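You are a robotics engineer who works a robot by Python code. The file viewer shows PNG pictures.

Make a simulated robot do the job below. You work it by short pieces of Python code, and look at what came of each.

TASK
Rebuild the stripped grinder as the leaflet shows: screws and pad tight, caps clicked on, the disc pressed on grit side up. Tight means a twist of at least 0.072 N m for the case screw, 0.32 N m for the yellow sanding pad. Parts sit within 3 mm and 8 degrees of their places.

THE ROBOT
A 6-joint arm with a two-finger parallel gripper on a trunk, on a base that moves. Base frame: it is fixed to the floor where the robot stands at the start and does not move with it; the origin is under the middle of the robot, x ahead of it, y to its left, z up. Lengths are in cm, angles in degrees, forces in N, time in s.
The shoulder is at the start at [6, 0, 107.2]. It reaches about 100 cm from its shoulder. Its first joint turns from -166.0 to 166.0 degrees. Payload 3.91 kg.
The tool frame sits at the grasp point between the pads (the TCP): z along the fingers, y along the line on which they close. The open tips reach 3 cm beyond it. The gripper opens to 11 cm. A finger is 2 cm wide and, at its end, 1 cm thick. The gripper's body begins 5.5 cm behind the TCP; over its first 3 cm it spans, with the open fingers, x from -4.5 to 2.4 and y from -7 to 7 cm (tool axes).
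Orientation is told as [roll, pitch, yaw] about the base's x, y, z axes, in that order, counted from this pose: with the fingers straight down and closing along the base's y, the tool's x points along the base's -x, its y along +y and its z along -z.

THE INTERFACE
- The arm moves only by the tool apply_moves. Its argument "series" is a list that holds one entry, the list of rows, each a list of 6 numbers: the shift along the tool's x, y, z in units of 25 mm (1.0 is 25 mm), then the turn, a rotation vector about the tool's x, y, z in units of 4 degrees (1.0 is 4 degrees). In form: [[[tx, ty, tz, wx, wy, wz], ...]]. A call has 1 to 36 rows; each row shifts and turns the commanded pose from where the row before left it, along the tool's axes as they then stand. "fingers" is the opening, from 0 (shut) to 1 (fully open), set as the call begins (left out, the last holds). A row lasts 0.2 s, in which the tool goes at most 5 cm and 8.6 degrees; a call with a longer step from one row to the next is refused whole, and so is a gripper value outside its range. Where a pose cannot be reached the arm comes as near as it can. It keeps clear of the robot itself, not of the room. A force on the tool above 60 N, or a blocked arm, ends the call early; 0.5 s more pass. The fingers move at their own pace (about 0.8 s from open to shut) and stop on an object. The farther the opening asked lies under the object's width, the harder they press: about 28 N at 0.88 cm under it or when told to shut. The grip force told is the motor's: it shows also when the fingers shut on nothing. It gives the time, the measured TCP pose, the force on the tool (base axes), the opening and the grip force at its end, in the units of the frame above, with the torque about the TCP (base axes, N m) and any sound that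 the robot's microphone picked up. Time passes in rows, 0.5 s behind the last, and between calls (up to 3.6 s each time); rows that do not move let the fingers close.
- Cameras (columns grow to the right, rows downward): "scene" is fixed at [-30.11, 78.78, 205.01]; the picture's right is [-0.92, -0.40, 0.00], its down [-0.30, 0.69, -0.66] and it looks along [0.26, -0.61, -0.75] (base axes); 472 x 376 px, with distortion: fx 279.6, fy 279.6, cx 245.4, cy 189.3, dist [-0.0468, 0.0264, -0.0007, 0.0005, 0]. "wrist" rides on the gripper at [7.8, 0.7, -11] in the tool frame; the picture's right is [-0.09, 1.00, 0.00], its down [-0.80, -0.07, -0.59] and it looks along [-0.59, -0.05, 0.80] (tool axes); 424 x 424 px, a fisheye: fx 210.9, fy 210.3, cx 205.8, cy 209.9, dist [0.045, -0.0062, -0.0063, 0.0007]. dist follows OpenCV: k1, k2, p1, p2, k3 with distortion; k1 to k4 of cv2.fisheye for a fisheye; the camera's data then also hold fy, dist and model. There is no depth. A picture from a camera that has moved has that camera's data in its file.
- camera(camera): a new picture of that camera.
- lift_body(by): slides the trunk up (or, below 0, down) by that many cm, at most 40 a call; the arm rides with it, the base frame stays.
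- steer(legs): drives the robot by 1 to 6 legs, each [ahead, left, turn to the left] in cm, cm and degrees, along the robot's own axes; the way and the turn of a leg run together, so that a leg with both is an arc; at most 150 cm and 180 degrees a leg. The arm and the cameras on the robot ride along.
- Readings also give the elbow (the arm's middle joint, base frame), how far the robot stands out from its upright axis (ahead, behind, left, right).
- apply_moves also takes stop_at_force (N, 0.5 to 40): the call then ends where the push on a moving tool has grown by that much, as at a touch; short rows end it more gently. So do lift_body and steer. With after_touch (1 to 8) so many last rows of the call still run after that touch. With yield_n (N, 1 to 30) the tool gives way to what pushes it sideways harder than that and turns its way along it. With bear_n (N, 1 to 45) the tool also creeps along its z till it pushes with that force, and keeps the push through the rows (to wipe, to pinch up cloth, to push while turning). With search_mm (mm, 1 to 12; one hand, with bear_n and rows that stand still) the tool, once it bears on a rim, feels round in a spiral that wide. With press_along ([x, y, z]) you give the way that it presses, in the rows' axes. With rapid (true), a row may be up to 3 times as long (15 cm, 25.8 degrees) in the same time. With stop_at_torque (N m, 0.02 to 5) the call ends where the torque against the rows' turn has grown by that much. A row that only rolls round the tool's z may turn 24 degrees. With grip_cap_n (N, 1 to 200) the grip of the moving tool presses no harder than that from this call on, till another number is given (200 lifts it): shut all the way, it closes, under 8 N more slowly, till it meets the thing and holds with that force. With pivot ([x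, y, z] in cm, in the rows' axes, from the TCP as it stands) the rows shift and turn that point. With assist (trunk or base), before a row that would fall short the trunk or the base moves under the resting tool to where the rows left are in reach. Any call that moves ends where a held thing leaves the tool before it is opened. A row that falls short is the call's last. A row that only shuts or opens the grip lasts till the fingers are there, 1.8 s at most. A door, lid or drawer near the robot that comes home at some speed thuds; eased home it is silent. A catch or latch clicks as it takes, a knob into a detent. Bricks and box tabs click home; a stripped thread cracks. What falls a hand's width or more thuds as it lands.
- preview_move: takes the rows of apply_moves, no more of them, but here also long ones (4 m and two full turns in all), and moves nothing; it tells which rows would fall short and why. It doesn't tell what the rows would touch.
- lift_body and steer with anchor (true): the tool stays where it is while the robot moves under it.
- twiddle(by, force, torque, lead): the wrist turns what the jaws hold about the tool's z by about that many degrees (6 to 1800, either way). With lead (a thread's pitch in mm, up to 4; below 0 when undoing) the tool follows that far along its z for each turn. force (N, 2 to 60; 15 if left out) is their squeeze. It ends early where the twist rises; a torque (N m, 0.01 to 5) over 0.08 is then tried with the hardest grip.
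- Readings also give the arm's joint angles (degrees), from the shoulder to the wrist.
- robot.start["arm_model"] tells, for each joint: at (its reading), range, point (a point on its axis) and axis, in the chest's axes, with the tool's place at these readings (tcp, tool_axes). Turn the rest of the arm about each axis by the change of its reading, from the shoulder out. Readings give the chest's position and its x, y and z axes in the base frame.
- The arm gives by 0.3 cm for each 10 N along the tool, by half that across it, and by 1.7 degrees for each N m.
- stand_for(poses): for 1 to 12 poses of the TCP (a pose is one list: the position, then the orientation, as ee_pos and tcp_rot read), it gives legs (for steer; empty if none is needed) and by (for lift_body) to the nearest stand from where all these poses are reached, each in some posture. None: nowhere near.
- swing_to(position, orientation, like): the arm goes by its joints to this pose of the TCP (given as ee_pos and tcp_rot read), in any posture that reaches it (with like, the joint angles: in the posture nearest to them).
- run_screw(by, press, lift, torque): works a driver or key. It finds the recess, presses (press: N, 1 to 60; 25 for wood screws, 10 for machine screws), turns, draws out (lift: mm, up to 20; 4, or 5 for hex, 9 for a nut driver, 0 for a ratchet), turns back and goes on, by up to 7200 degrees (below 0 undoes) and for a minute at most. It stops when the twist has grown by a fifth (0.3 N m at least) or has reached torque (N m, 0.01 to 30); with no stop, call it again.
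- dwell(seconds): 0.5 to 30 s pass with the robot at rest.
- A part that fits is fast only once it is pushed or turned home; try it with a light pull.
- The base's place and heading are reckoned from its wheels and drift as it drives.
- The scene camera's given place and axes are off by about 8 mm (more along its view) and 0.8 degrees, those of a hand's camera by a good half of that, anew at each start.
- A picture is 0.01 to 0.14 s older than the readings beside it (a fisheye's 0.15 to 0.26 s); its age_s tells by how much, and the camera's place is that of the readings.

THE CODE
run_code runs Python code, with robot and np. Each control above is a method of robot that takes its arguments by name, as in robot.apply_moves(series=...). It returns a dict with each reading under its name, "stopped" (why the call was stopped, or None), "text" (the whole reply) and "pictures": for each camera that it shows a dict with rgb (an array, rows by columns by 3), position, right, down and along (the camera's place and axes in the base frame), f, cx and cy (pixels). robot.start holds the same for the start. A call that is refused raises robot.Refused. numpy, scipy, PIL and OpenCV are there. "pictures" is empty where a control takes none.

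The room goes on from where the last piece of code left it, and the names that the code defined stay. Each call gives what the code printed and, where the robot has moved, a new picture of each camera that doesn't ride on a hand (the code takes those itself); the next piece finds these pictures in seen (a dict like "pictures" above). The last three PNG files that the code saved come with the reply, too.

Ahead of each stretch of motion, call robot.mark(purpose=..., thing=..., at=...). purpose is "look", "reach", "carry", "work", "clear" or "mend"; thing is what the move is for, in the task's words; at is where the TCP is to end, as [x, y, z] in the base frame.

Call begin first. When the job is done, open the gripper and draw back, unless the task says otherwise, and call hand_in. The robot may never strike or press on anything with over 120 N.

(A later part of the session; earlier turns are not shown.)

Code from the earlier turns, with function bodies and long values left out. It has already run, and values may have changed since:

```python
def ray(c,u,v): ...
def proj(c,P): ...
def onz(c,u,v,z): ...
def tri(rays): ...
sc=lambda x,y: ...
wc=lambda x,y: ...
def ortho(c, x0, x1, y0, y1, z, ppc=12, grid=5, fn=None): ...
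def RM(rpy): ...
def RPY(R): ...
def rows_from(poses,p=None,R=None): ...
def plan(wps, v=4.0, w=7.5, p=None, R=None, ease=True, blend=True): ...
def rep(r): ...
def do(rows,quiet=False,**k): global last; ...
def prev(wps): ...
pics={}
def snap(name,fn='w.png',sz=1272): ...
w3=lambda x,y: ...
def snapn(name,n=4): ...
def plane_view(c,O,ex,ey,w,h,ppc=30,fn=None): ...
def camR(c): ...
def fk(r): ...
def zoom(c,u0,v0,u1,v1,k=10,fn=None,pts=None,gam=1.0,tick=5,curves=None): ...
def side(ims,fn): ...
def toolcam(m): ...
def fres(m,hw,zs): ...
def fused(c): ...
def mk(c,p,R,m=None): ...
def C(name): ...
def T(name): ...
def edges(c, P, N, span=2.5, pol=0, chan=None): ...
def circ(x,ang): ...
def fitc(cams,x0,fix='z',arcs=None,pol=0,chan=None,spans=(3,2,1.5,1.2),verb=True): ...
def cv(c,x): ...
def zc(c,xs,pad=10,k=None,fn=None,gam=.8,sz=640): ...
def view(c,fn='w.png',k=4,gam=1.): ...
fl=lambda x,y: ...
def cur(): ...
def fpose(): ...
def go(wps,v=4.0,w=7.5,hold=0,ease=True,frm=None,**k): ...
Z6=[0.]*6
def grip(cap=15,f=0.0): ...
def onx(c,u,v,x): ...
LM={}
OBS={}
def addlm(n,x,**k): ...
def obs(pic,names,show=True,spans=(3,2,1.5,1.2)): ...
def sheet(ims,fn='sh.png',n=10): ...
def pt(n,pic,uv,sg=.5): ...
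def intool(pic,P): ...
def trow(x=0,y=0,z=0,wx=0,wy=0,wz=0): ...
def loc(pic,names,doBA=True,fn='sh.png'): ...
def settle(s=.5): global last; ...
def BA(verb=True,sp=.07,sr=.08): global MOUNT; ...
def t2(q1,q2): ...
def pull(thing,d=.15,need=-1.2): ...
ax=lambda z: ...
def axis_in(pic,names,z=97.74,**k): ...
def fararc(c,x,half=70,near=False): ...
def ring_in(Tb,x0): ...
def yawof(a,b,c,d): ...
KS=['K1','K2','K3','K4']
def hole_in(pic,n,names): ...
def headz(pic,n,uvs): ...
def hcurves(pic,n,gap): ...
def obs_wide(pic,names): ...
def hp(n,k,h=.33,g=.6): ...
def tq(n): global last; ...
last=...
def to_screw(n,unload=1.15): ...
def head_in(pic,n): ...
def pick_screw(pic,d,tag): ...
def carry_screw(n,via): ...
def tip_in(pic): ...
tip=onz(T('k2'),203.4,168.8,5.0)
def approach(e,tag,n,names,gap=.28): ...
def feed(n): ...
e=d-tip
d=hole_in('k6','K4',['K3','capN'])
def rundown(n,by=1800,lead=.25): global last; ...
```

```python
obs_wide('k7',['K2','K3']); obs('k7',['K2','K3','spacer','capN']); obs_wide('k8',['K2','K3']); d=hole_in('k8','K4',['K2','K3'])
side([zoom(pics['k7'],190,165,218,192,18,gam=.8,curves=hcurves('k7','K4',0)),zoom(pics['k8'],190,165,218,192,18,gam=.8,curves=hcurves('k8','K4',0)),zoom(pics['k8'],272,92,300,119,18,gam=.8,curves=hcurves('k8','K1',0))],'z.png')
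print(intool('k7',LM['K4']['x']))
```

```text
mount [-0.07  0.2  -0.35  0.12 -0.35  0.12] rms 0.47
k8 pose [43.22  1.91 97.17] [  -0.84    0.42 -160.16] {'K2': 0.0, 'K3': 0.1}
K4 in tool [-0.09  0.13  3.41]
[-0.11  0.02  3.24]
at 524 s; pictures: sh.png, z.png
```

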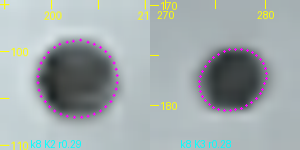

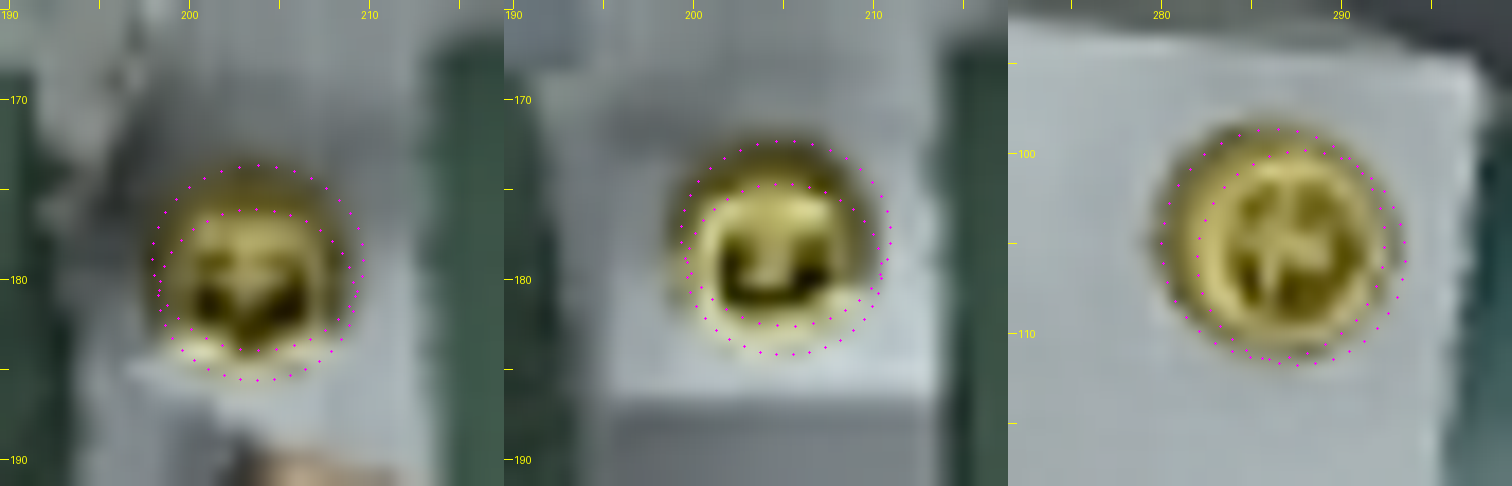

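```python
import inspect
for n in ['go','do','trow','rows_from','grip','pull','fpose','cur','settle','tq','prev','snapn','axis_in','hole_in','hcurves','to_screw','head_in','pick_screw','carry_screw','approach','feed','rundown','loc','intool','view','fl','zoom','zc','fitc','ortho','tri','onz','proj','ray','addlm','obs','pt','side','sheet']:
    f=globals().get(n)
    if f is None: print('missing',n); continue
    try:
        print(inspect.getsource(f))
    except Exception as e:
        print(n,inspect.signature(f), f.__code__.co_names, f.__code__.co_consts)
print(cur())
print(KS)
print(LM.keys())
```

```text
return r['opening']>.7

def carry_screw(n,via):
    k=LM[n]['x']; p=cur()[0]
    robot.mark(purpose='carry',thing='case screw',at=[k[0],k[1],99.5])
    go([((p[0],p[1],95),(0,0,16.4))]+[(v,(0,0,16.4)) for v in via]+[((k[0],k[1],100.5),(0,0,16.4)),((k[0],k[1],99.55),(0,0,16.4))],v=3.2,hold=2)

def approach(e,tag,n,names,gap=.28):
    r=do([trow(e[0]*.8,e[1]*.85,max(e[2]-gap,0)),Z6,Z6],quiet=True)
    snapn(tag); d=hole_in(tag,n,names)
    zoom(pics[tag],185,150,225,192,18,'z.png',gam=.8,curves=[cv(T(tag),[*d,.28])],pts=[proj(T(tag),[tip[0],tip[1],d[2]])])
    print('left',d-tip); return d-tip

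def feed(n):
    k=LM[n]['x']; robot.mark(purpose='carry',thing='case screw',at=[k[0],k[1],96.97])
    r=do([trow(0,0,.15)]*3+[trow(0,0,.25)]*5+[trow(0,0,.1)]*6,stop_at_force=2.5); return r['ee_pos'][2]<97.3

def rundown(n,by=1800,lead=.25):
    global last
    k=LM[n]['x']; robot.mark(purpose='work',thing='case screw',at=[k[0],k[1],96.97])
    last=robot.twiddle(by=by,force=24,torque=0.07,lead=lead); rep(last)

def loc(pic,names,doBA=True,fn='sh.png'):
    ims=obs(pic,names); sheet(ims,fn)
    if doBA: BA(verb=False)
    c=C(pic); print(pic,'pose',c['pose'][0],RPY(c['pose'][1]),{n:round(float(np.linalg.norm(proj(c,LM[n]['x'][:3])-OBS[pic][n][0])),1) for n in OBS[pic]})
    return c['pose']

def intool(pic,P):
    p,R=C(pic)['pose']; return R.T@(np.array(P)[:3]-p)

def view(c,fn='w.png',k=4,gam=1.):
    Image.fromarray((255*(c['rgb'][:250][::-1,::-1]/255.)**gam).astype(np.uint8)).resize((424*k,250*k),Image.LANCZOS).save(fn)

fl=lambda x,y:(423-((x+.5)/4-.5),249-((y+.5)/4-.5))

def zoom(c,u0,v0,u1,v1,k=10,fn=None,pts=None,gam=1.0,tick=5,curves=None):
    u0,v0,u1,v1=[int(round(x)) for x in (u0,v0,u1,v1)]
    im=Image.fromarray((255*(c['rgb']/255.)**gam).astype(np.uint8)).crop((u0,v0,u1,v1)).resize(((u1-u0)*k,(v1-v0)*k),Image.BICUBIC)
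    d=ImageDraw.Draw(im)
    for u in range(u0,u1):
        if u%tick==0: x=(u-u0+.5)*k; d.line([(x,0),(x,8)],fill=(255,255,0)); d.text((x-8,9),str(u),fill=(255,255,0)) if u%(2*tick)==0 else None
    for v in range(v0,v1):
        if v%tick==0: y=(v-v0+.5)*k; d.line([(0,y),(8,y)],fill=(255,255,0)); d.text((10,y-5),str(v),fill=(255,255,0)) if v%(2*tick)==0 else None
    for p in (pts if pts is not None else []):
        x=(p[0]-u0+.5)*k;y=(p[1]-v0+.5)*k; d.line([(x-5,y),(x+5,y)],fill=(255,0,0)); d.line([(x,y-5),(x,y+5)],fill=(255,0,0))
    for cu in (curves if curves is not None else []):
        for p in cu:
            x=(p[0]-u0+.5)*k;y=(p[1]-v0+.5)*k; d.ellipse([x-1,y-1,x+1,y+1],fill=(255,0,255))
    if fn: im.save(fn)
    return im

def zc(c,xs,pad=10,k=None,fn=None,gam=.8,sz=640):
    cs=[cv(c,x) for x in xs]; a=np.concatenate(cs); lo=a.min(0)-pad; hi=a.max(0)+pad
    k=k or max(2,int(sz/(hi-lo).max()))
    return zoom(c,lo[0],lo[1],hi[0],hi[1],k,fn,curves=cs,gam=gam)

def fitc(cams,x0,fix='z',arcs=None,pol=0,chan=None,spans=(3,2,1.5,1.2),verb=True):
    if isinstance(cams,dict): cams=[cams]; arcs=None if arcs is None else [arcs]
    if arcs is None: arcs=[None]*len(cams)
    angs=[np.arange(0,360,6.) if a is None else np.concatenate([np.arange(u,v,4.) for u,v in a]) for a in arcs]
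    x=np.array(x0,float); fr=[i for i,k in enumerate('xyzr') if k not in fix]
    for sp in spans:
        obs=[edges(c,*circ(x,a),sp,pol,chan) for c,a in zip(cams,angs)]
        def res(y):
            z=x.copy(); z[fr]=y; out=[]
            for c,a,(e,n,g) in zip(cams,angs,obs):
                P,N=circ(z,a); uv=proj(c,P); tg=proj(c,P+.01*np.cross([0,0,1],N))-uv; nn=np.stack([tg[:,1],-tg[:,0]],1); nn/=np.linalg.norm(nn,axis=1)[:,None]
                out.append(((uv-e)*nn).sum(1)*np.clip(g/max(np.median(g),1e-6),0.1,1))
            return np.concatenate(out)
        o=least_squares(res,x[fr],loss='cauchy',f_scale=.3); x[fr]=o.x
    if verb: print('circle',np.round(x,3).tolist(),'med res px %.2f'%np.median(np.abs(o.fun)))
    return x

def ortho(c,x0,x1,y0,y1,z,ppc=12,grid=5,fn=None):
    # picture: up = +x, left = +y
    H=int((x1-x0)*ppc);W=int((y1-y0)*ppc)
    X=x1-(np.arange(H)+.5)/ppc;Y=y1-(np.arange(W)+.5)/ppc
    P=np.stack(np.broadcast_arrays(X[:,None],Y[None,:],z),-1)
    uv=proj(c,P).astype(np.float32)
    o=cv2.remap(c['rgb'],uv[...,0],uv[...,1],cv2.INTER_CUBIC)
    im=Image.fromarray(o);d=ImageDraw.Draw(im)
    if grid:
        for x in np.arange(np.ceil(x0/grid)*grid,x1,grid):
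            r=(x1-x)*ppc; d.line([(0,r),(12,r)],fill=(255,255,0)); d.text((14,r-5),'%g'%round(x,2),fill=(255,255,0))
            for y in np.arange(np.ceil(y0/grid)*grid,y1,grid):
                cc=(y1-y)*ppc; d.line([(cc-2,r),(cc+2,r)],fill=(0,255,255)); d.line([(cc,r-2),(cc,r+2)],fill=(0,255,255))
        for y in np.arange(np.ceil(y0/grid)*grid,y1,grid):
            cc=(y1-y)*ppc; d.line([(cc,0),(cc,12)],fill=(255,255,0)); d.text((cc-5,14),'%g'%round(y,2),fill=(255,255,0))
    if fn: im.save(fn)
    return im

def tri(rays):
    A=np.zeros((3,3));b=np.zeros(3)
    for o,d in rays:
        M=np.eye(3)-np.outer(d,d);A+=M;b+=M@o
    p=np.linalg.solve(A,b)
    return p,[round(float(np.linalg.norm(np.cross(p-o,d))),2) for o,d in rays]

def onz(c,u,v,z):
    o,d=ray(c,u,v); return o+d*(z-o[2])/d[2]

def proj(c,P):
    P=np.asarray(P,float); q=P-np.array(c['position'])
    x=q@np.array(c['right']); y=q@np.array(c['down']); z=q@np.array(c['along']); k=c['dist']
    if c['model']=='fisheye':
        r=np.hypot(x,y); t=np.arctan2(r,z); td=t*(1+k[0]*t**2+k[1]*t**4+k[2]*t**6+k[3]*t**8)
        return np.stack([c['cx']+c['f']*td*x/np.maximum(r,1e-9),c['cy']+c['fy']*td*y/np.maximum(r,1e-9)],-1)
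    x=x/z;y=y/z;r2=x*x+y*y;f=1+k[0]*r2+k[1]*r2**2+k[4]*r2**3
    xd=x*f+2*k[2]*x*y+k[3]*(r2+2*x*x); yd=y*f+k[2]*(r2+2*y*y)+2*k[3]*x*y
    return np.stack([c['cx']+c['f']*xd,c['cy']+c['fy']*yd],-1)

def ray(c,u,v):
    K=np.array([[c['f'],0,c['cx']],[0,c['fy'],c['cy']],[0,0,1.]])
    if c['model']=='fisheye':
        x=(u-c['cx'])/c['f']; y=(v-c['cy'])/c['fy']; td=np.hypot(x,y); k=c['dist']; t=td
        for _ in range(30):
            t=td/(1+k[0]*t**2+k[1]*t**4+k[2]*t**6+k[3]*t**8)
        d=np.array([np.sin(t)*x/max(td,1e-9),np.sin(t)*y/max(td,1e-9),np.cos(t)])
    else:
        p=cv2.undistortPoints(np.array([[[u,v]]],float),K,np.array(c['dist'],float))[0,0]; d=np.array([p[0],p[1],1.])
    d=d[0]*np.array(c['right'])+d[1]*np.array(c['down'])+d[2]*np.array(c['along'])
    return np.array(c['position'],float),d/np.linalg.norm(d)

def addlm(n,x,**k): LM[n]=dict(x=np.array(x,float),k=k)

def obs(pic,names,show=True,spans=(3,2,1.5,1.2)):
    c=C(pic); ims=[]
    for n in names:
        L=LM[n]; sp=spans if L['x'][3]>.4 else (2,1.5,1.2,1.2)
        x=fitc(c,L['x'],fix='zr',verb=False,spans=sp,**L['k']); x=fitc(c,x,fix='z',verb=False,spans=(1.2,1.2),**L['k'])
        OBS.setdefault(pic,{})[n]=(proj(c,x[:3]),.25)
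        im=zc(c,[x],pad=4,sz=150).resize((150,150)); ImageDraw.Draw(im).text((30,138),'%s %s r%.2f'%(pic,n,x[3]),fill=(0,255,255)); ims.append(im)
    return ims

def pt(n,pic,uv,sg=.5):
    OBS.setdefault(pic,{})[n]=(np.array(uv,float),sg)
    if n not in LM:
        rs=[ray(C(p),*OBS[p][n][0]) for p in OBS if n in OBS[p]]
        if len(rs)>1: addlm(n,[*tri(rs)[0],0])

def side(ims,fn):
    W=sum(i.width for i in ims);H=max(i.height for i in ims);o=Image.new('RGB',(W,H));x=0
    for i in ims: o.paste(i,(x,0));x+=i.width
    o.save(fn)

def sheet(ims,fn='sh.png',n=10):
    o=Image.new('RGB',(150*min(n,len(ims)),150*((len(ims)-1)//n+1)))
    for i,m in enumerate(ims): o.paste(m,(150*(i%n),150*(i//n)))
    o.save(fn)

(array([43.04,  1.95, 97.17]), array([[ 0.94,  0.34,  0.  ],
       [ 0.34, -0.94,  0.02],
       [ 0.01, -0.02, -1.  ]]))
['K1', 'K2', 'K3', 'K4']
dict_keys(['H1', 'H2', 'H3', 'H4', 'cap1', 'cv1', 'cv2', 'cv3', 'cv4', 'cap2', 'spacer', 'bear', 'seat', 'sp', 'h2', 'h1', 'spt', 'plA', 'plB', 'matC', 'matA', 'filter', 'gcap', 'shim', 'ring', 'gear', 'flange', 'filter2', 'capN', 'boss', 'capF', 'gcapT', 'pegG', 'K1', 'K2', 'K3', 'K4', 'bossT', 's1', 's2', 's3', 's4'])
at 524 s; pictures: none, as the robot has not moved
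```

```python
k=LM['K4']['x']
robot.mark(purpose='work',thing='case screw',at=[k[0],k[1],98.0])
do([trow(0,0,-.45),trow(0,0,-.4)],quiet=True)
do([trow(wz=-22)]*8+[Z6,Z6],fingers=0.,grip_cap_n=20)
snapn('m1'); view(pics['m1'])
P=loc('m1',['spt','spacer','K3'])
d=intool('m1',[k[0],k[1],94.1]); print(d)
```

```text
t 526.7 pos [43.11, 1.76, 98.16] rot [0.9, -0.2, 16.3] F [-0.4, 1.1, 1.0] T [-0.04, 0.01, 0.01] open 0.0 grip 21.1 | stopped: None
   J [-12.3, 26.8, 0.0, 108.6, 1.4, 44.4, -4.9] chest [0.16, -0.05, 107.12] ['mean force: [0.29, 0.11, -0.43]', "joints allow a turn about the tool's z of: [170.0, -160.0]"]
mount [-0.07  0.21 -0.34  0.13 -0.36  0.12] rms 0.49
m1 pose [43.17  1.81 98.09] [ 1.02 -0.2  15.96] {'spt': 0.2, 'spacer': 0.7, 'K3': 0.4}
[-0.   -0.07  3.99]
at 527 s; pictures: scene, w.png, sh.png
```

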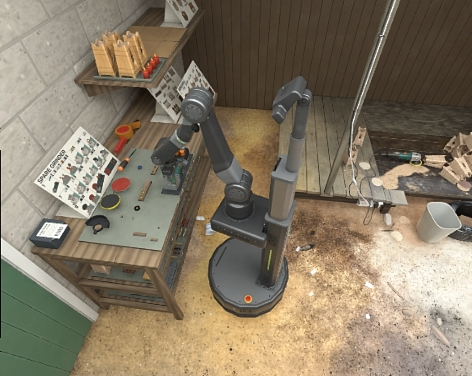

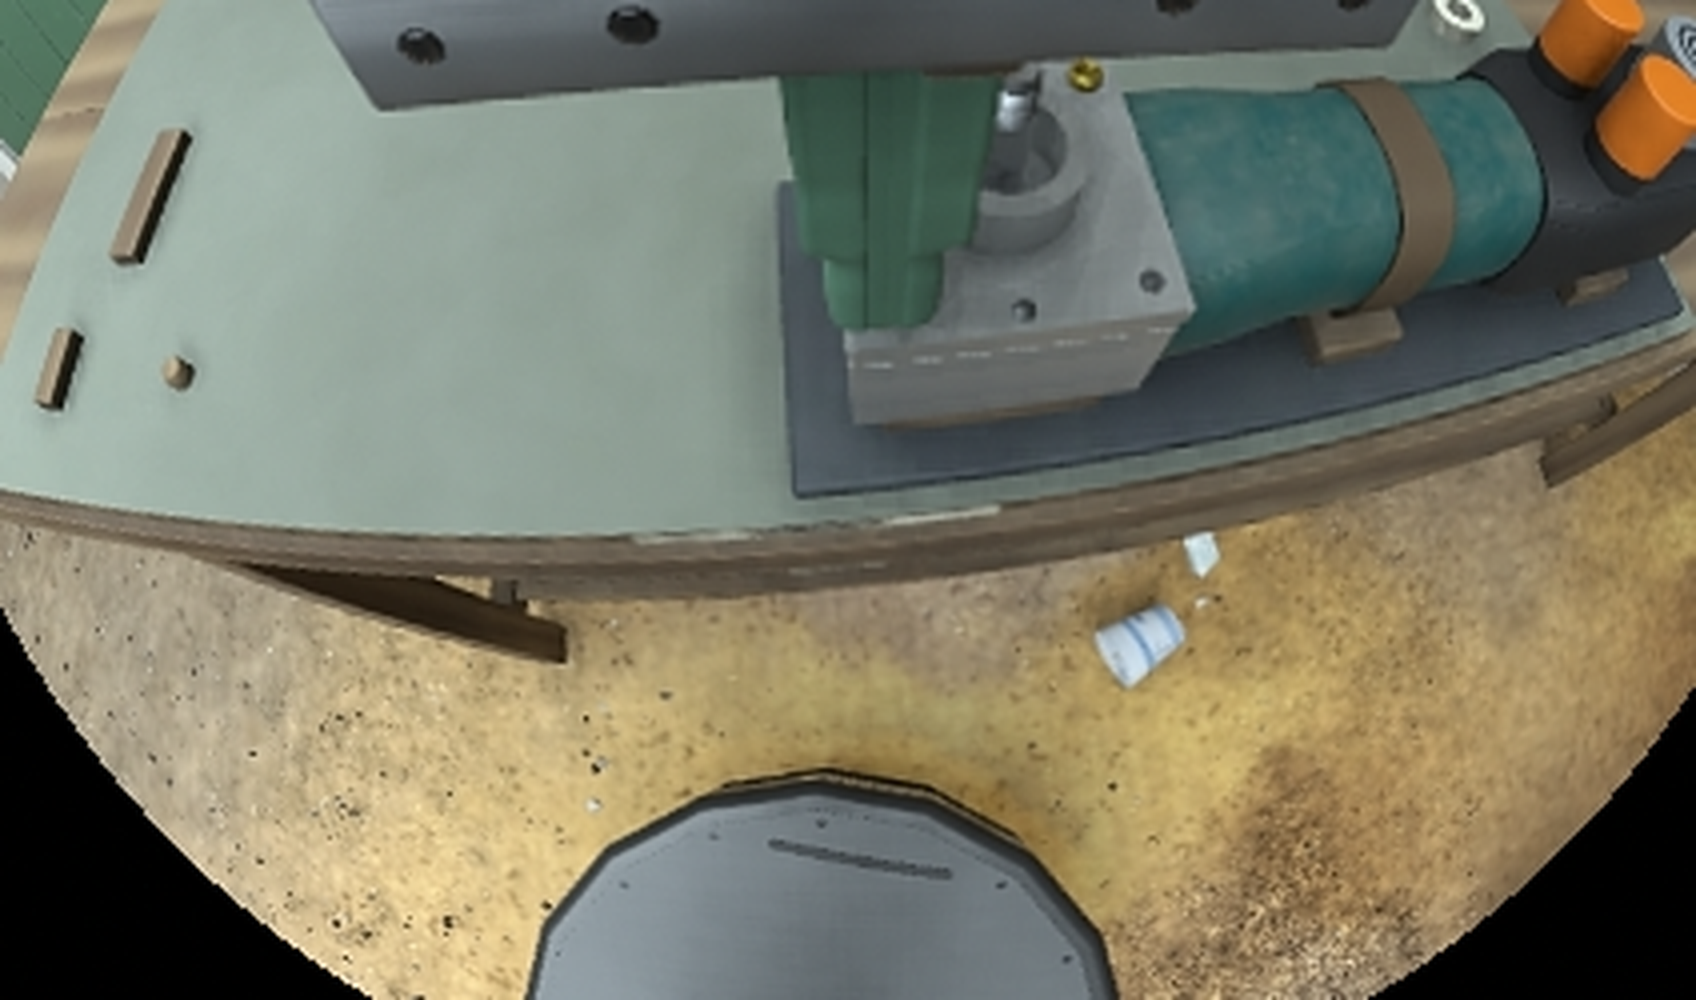

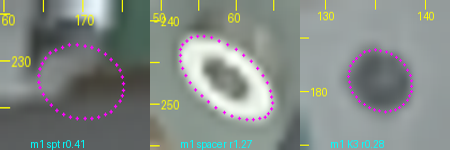

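```python
del OBS['m1']['spt']; BA(verb=False)
d=intool('m1',[k[0],k[1],94.1]); print(d)
robot.mark(purpose='work',thing='case screw',at=[k[0],k[1],97.3])
r=do([trow(d[0],d[1],.3),trow(0,0,.3)]+[Z6]*12,bear_n=38)
print(r['text'])
```

```text
mount [-0.07  0.2  -0.35  0.12 -0.35  0.12] rms 0.49
[-0.01 -0.08  3.96]
t 529.8 pos [43.15, 1.86, 97.33] rot [0.9, -0.6, 16.2] F [-4.1, 0.9, 38.8] T [0.04, 0.11, 0.0] open 0.0 grip 22.2 | stopped: None
   J [-12.2, 27.9, 0.0, 108.8, 1.3, 42.8, -5.0] chest [-0.18, 0.03, 107.21] ['mean force: [-3.08, -0.78, 37.18]', "joints allow a turn about the tool's z of: [170.0, -160.0]"]
t: 529.8
ee_pos: [43.15, 1.86, 97.33]
tcp_rot: [0.9, -0.6, 16.2]
wrist_force: [-4.1, 0.9, 38.8]
mean force: [-3.08, -0.78, 37.18]
ft_torque: [0.04, 0.11, 0.0]
opening: 0.0
grasp_force: 22.2
joint angles: [-12.2, 27.9, 0.0, 108.8, 1.3, 42.8, -5.0]
elbow: [21.38, 3.31, 147.76]
joints allow a turn about the tool's z of: [170.0, -160.0]
trunk travel left (down, up): [-48.7, 5.3]
robot x, y, heading: [0.15, 0.38, 0.1]
stands out: [47.8, 28.0, 28.0, 28.0]
chest position: [-0.18, 0.03, 107.21]
chest axes: [[1.0, -0.0001, 0.0015], [0.0001, 1.0, 0.0], [-0.0015, 0.0, 1.0]]
at 530 s; pictures: scene
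```

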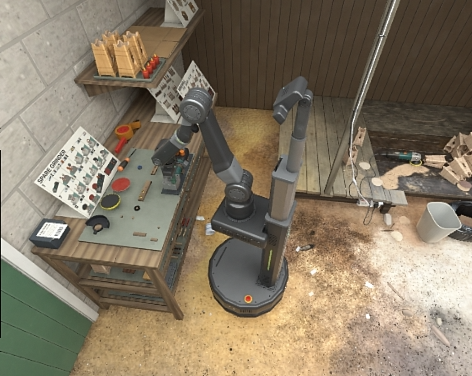

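```python
t0=tq(2); print(t0)
r=do([trow(wz=a) for a in (1,1.5)+(2,)*9],bear_n=38,stop_at_torque=0.17)
print(tq(3))
```

```text
[[ 0.01  0.1  -0.02]
 [ 0.01  0.1   0.01]]
t 535.5 pos [43.17, 1.85, 97.33] rot [0.9, -0.2, -4.5] F [-1.3, -3.7, 37.7] T [-0.11, 0.12, 0.03] open 0.0 grip 21.7 | stopped: None
   J [-12.3, 27.9, 0.0, 108.9, 1.1, 42.8, 15.9] chest [-0.17, 0.02, 107.2] ["joints allow a turn about the tool's z of: [150.0, -180.0]"]
[[-0.09  0.07 -0.04]
 [-0.08  0.09  0.01]
 [-0.05  0.11 -0.02]]
at 537 s; pictures: scene
```

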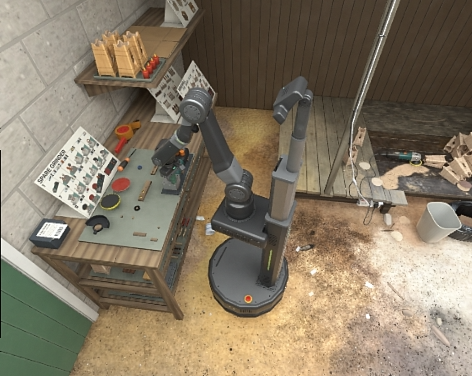

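```python
r=do([trow(wz=a) for a in (1,1.5)+(2,)*4+(4,)*16],bear_n=38,stop_at_torque=0.10)
print(tq(3))
```

```text
t 539.8 pos [43.39, 1.83, 97.43] rot [0.7, -0.1, -14.1] F [-1.0, 0.0, 2.1] T [-0.02, 0.0, 0.04] open 0.0 grip 22.0 | stopped: stopped in row 7: the torque grew by the amount asked; the commanded pose is now the measured one
   J [-12.4, 27.7, 0.0, 108.8, 0.9, 43.1, 25.9] chest [0.1, 0.0, 107.15] ["joints allow a turn about the tool's z of: [140.0, -190.0]", 'stopped in row 7: the torque grew by the amount asked; the commanded pose is now the measured one']
[[-0.01  0.06  0.02]
 [-0.02  0.03 -0.02]
 [-0.04  0.04 -0.01]]
at 541 s; pictures: scene
```

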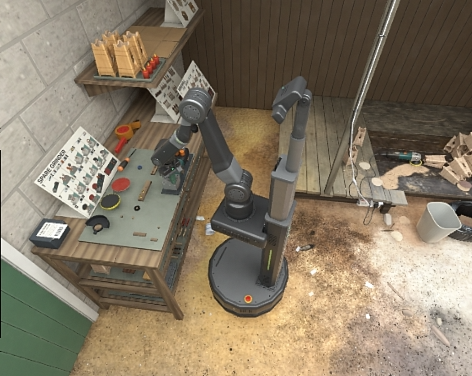

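```python
r=do([trow(.15,0,.05)]+[Z6]*9,bear_n=39)
r=do([trow(wz=a) for a in (1,1.5)+(2,)*12],bear_n=39,stop_at_torque=0.11)
print(tq(2))
```

```text
t 543.4 pos [43.37, 1.84, 97.41] rot [0.9, -0.7, -14.0] F [1.6, -1.5, 38.7] T [0.02, 0.05, -0.02] open 0.0 grip 22.1 | stopped: None
   J [-12.4, 27.8, 0.0, 109.0, 0.8, 42.3, 26.0] chest [-0.14, 0.04, 107.31] ['mean force: [2.49, -1.03, 36.91]', "joints allow a turn about the tool's z of: [140.0, -200.0]"]
t 544.5 pos [43.48, 1.75, 97.46] rot [0.8, -0.5, -15.3] F [1.3, 0.2, 1.3] T [0.01, -0.04, 0.0] open 0.0 grip 21.5 | stopped: stopped in row 3: the torque grew by the amount asked; the commanded pose is now the measured one
   J [-12.5, 27.6, 0.0, 108.9, 0.7, 42.5, 27.4] chest [-0.02, 0.06, 107.1] ["joints allow a turn about the tool's z of: [140.0, -200.0]", 'stopped in row 3: the torque grew by the amount asked; the commanded pose is now the measured one']
[[-0.01 -0.02  0.02]
 [ 0.03 -0.06 -0.01]]
at 546 s; pictures: scene
```

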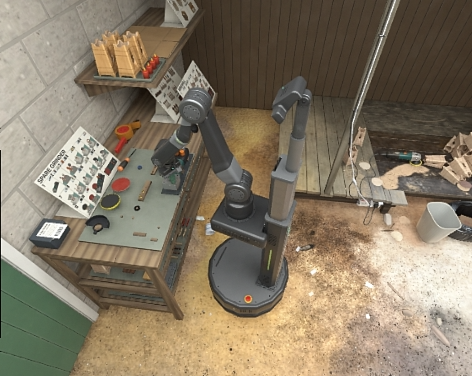

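```python
to_screw('s3',unload=0)
snapn('m2'); view(pics['m2']); d=head_in('m2','s3')
```

```text
t 548.4 pos [58.5, 10.62, 93.37] rot [0.1, 0.0, 16.5] F [0.1, -0.9, 0.3] T [-0.03, -0.04, -0.01] open 1.99 grip 0.1 | stopped: None
   J [-18.4, 46.8, 0.0, 81.5, 0.2, 51.7, 1.8] chest [0.16, 0.08, 107.27] ['mean force: [0.21, 0.07, -0.54]', "joints allow a turn about the tool's z of: [170.0, -170.0]"]
circle [-0.061, -0.106, 3.863, 0.44] med res px 0.17
predicted [ 0.05 -0.25  3.78] seen [-0.06 -0.11  3.86  0.44]
at 548 s; pictures: scene, w.png, z.png
```

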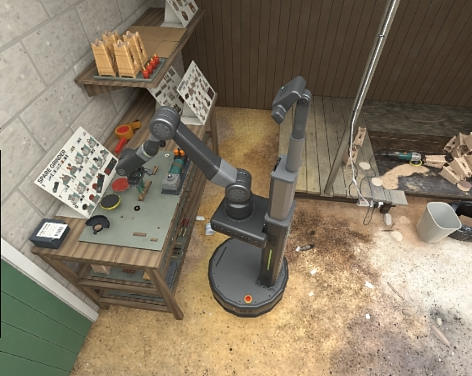

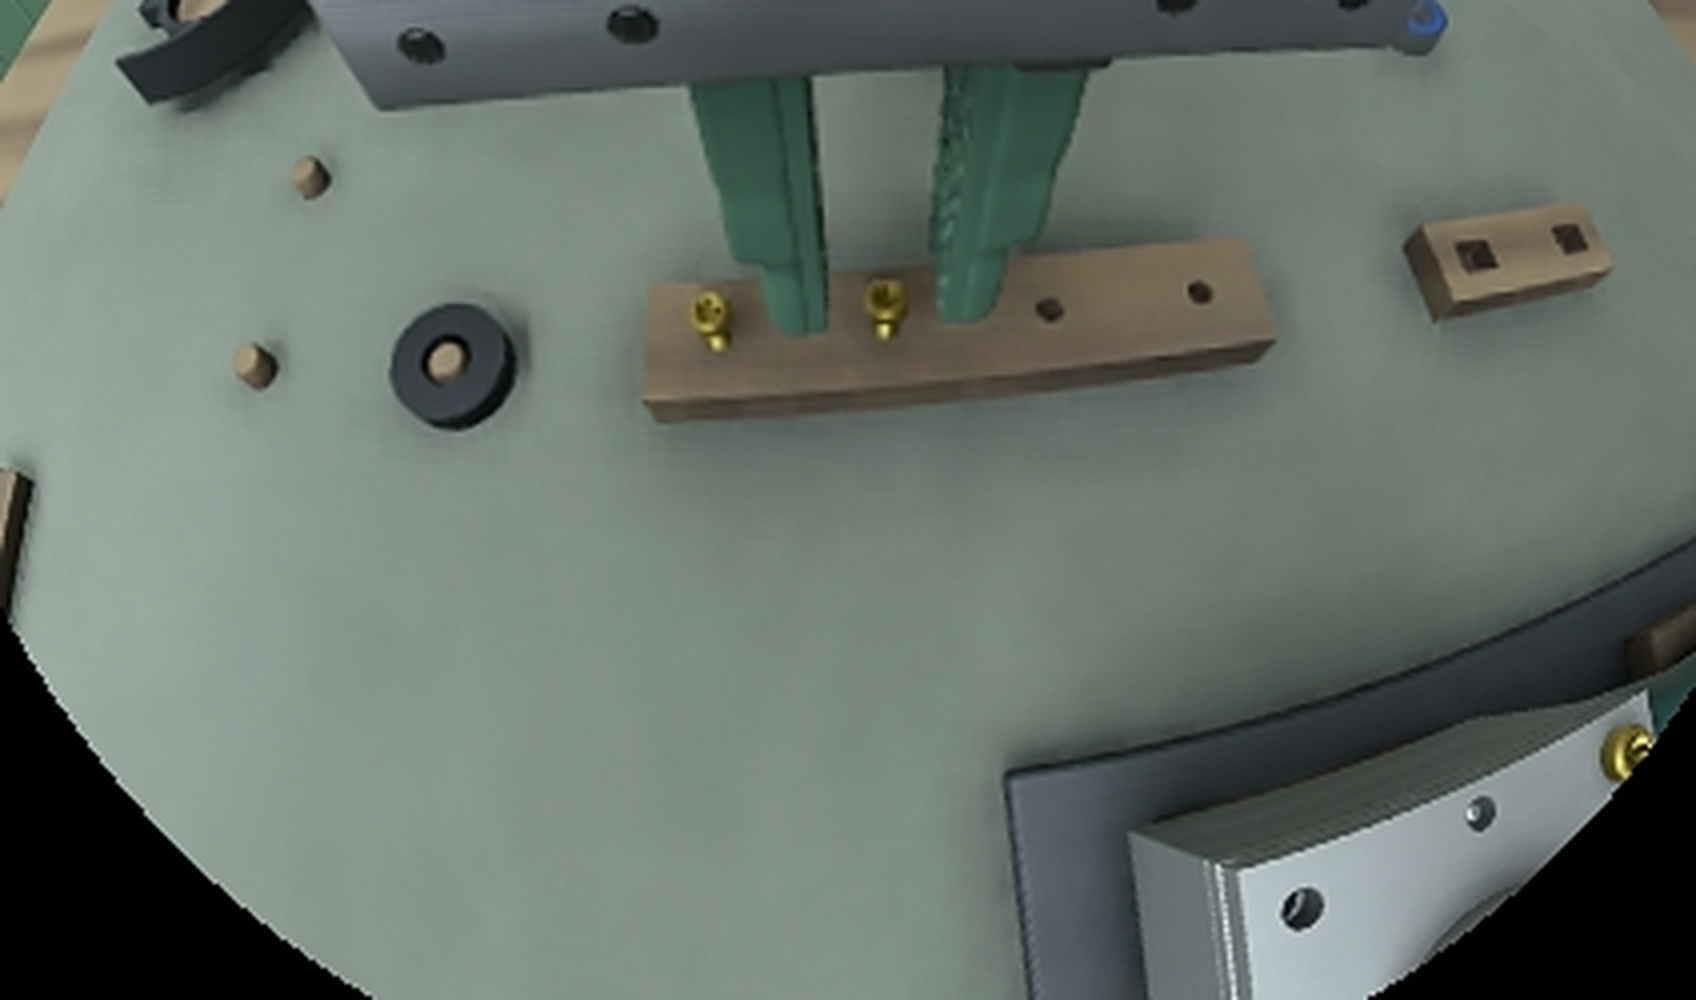

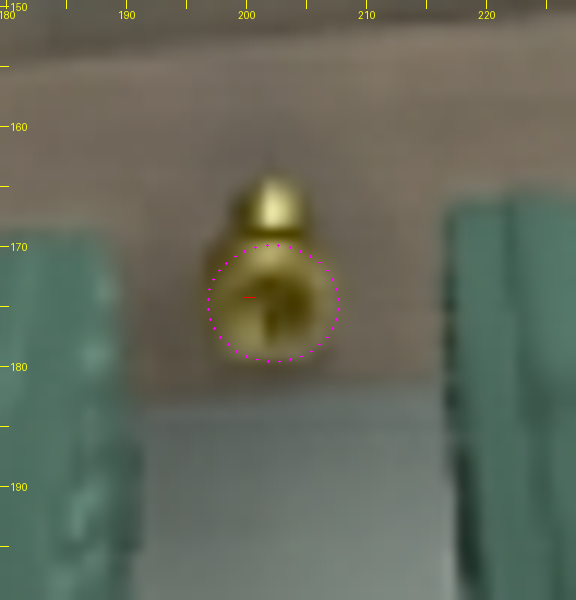

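```python
ok=pick_screw('m2',d,'x')
if ok:
    carry_screw('K2',[(56.5,9,99.6),(52,5.6,100.8)])
    snapn('m3'); view(pics['m3']); zoom(pics['m3'],185,150,225,192,18,'z.png',gam=.8)
```

```text
t 550.5 pos [58.44, 10.48, 92.21] rot [0.1, 0.1, 16.5] F [0.9, -0.6, 1.9] T [-0.01, 0.01, -0.01] open 0.81 grip 20.0 | stopped: None
   J [-18.3, 48.1, 0.0, 81.6, 0.1, 50.4, 1.7] chest [0.15, 0.08, 107.27] ['mean force: [-0.1, -0.2, 0.54]', "joints allow a turn about the tool's z of: [170.0, -170.0]"]
t 552.6 pos [48.77, 3.43, 99.46] rot [-0.2, 0.0, 16.5] F [-0.5, -1.1, -0.1] T [0.02, 0.02, 0.01] open 0.81 grip 20.2 | stopped: None
   J [-13.3, 30.6, 0.0, 98.7, -0.4, 50.6, -2.9] chest [0.08, 0.09, 107.29] ['mean force: [0.22, -0.13, -0.26]', "joints allow a turn about the tool's z of: [170.0, -170.0]"]
at 553 s; pictures: scene, w.png, z.png
```

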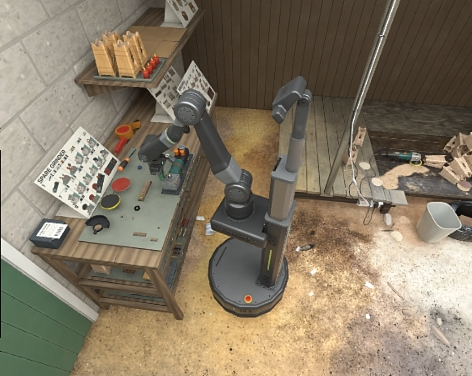

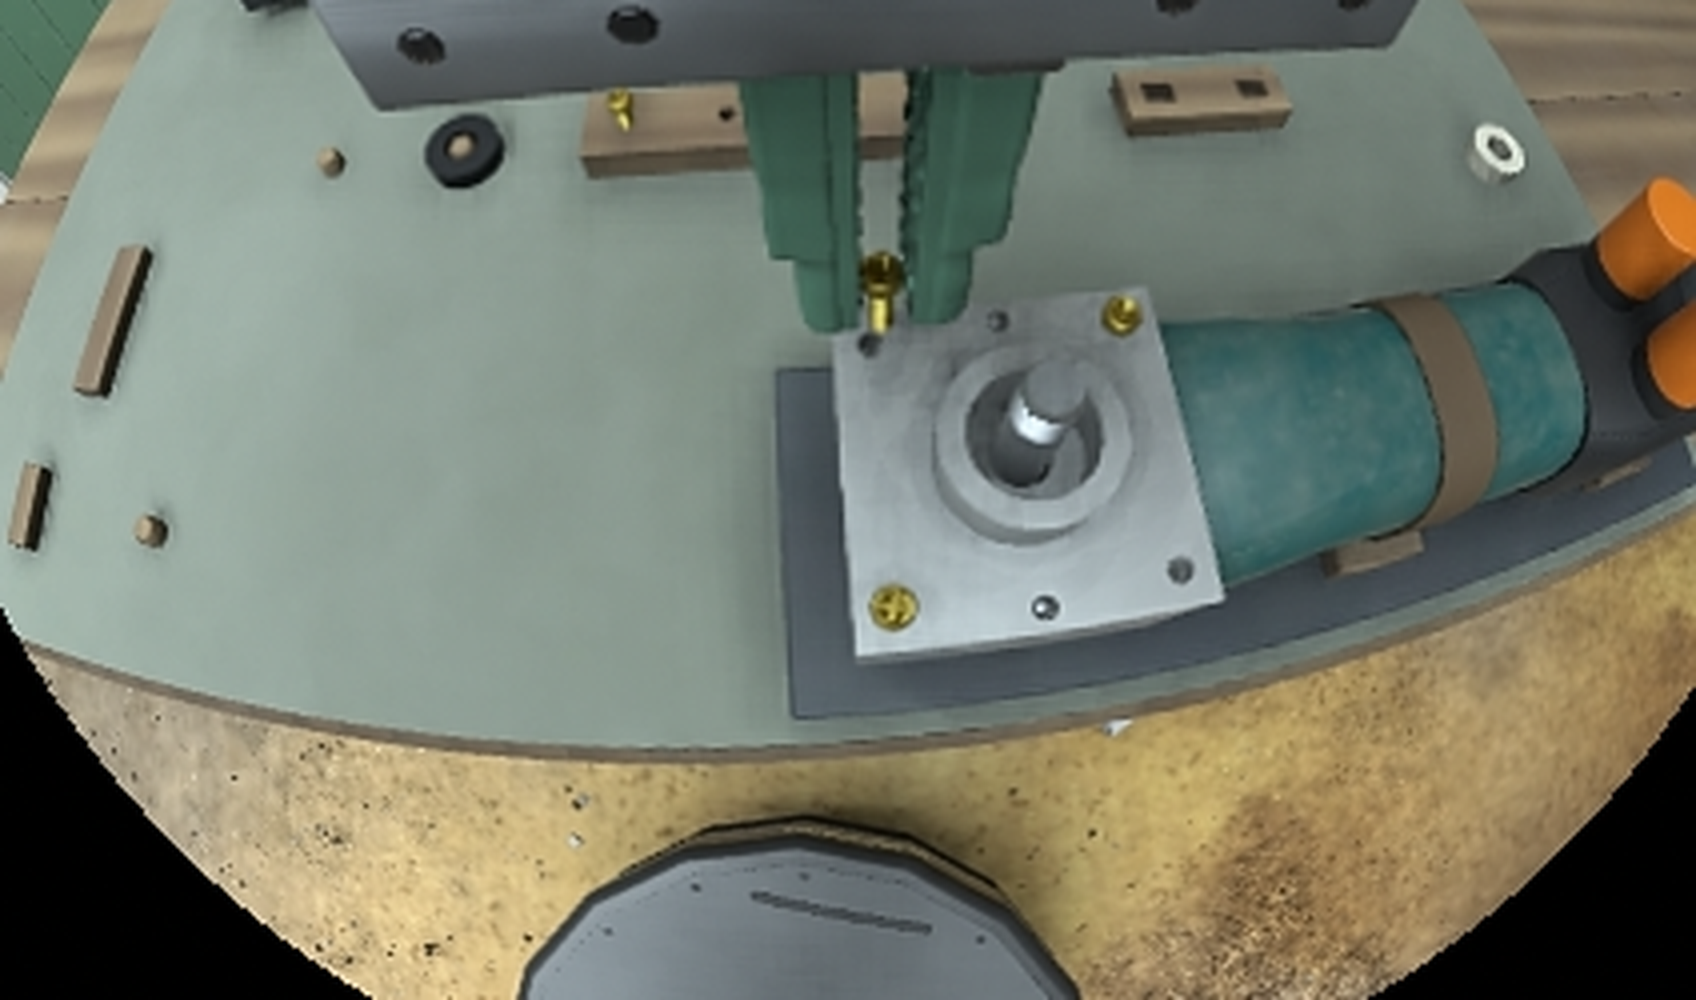

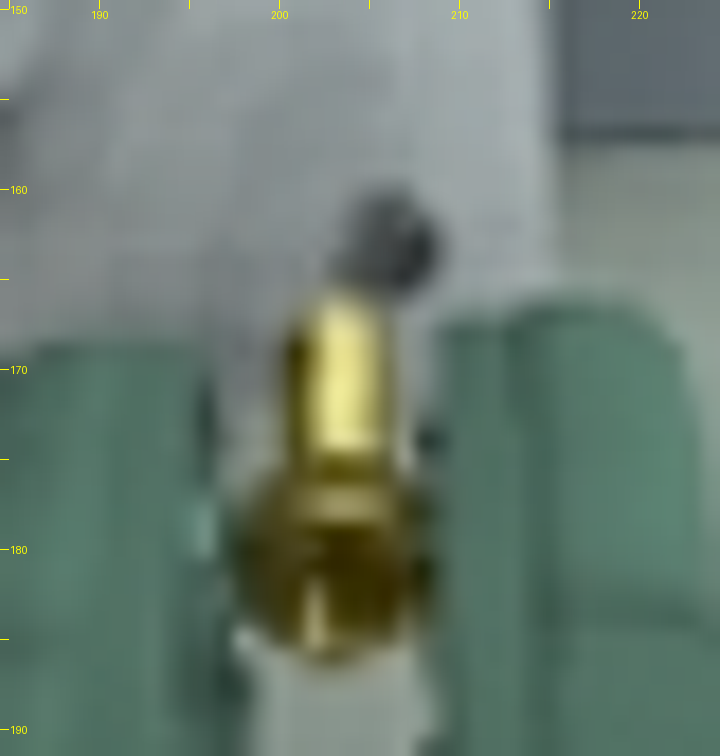

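```python
tip=onz(T('m3'),203.5,168.0,5.05); print('tip',tip)
d=hole_in('m3','K2',['K2','K3','spacer','bossT'] if False else ['K2','K3','spacer'])
print(d-tip)
e=approach(d-tip,'m4','K2',['K3','spacer'])
```

```text
tip [-0.02 -0.02  5.05]
mount [-0.07  0.2  -0.35  0.12 -0.35  0.12] rms 0.49
m3 pose [48.88  3.33 99.5 ] [-0.28  0.03 16.42] {'K2': 0.0, 'K3': 0.1, 'spacer': 0.1}
K2 in tool [0.1  0.18 5.72]
[0.12 0.2  0.67]
mount [-0.07  0.2  -0.35  0.12 -0.35  0.12] rms 0.48
m4 pose [48.77  3.54 99.1 ] [-0.36  0.02 16.44] {'K3': 0.0, 'spacer': 0.0}
K2 in tool [ 0.06 -0.04  5.33]
left [ 0.08 -0.02  0.28]
at 553 s; pictures: scene, sh.png, z.png
```

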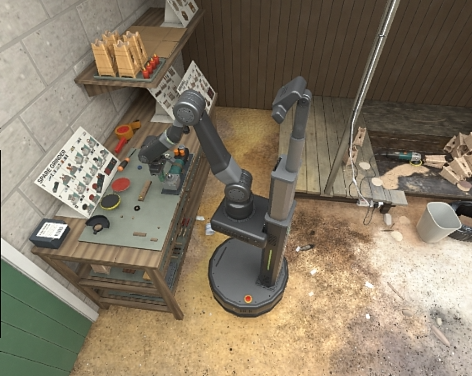

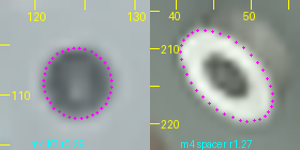

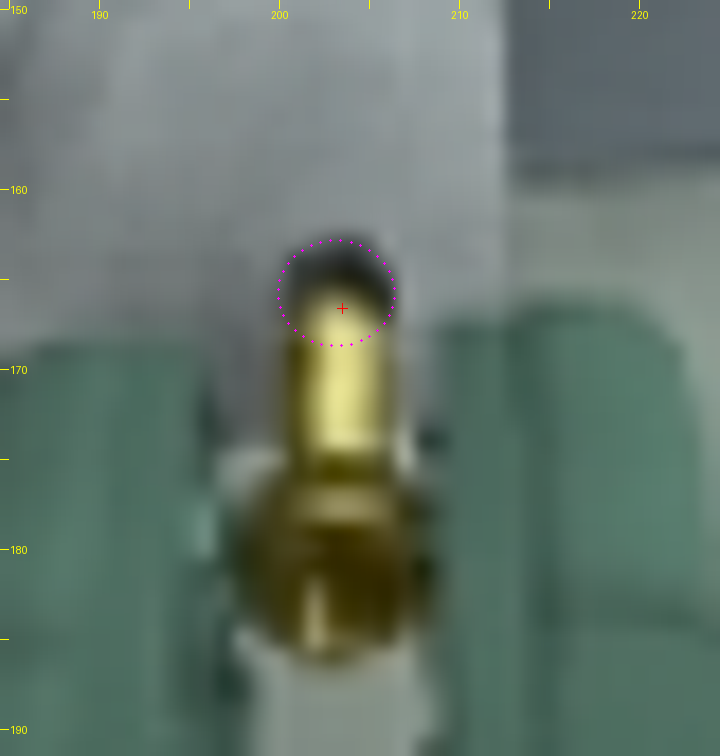

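```python
k=LM['K2']['x']; robot.mark(purpose='carry',thing='case screw',at=[k[0],k[1],96.97])
r=do([trow(.05,0,.12)]+[trow(0,0,.15)]*2+[trow(0,0,.25)]*5+[trow(0,0,.1)]*7,stop_at_force=2.5)
snapn('m5'); loc('m5',['K3','spacer']); print(intool('m5',k))
zoom(pics['m5'],185,150,225,192,18,'z.png',gam=.8,curves=[cv(C('m5'),k)])
```

```text
t 555.6 pos [48.69, 3.25, 97.75] rot [-0.4, 0.2, 16.4] F [-0.8, -0.8, 0.4] T [0.04, -0.01, -0.01] open 0.81 grip 19.5 | stopped: stopped in row 9: the force on the tool changed by as much as was asked; the commanded pose now lies on the row's line, as far along as the tool got
   J [-13.5, 32.5, 0.0, 99.8, -0.5, 47.7, -2.7] chest [0.09, 0.09, 107.28] ["joints allow a turn about the tool's z of: [170.0, -170.0]", "stopped in row 9: the force on the tool changed by as much as was asked; the commanded pose now lies on the row's line, as far along as the tool got"]
mount [-0.07  0.2  -0.35  0.12 -0.35  0.12] rms 0.48
m5 pose [48.74  3.41 97.66] [-0.37  0.12 16.43] {'K3': 0.1, 'spacer': 0.1}
[-0.01  0.06  3.88]
at 556 s; pictures: scene, sh.png, z.png
```

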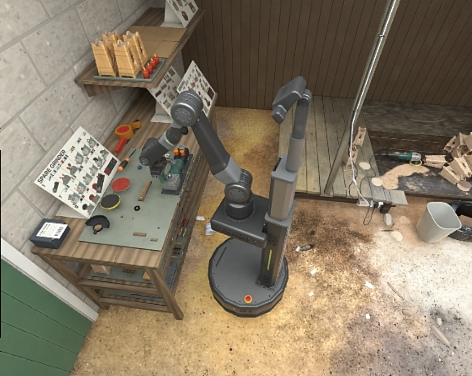

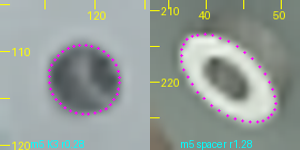

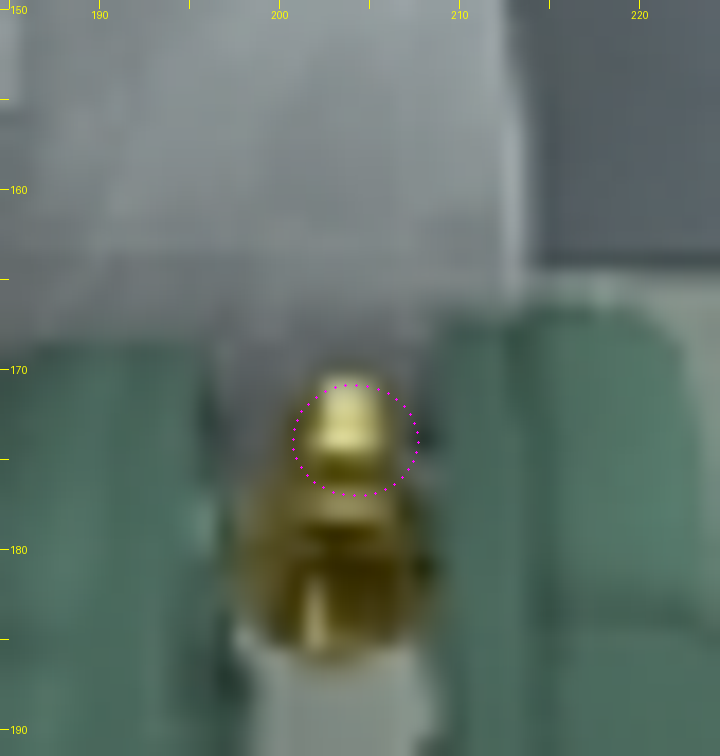

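```python
r=do([trow(0,.07,0),Z6]+[trow(0,0,.12)]*4+[trow(0,0,.1)]*6,stop_at_force=2.5)
snapn('m6'); loc('m6',['K3','spacer']); print(intool('m6',k))
zoom(pics['m6'],185,150,225,192,18,'z.png',gam=.8,curves=[cv(C('m6'),k)])
```

```text
t 557.8 pos [48.61, 3.53, 97.19] rot [-0.4, 0.1, 16.4] F [0.7, -0.4, -0.1] T [-0.03, -0.01, 0.01] open 0.81 grip 19.7 | stopped: stopped in row 9: the force on the tool changed by as much as was asked; the commanded pose now lies on the row's line, as far along as the tool got
   J [-13.7, 33.0, 0.0, 100.1, -0.5, 46.9, -2.5] chest [0.1, 0.09, 107.29] ["joints allow a turn about the tool's z of: [170.0, -170.0]", "stopped in row 9: the force on the tool changed by as much as was asked; the commanded pose now lies on the row's line, as far along as the tool got"]
mount [-0.07  0.2  -0.35  0.12 -0.35  0.12] rms 0.48
m6 pose [48.68  3.53 97.18] [-0.34  0.05 16.43] {'K3': 0.0, 'spacer': 0.0}
[-0.03 -0.08  3.41]
at 558 s; pictures: scene, sh.png, z.png
```

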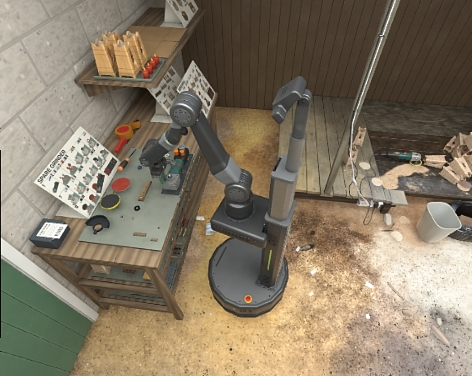

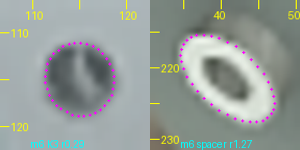

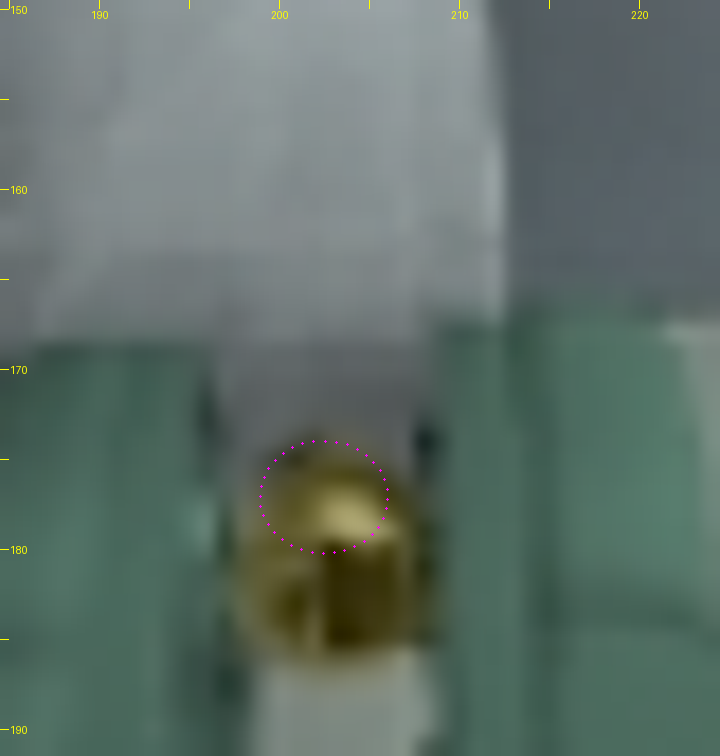

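```python
rundown('K2',by=1290,lead=.4)
snapn('m7'); view(pics['m7'])
```

```text
t 623.7 pos [48.65, 3.39, 97.1] rot [0.2, 0.5, -134.5] F [-0.2, 0.6, -1.0] T [0.0, 0.01, 0.02] open 1.49 grip 0.0 | stopped: None
   J [-13.4, 33.0, 0.0, 100.3, 0.2, 46.1, 147.7] chest [0.09, 0.09, 107.29] ['mean force: [-0.11, 0.22, -0.3]', 'fingers rolled: 1230.0', 'strokes: 8']
at 624 s; pictures: scene, w.png
```

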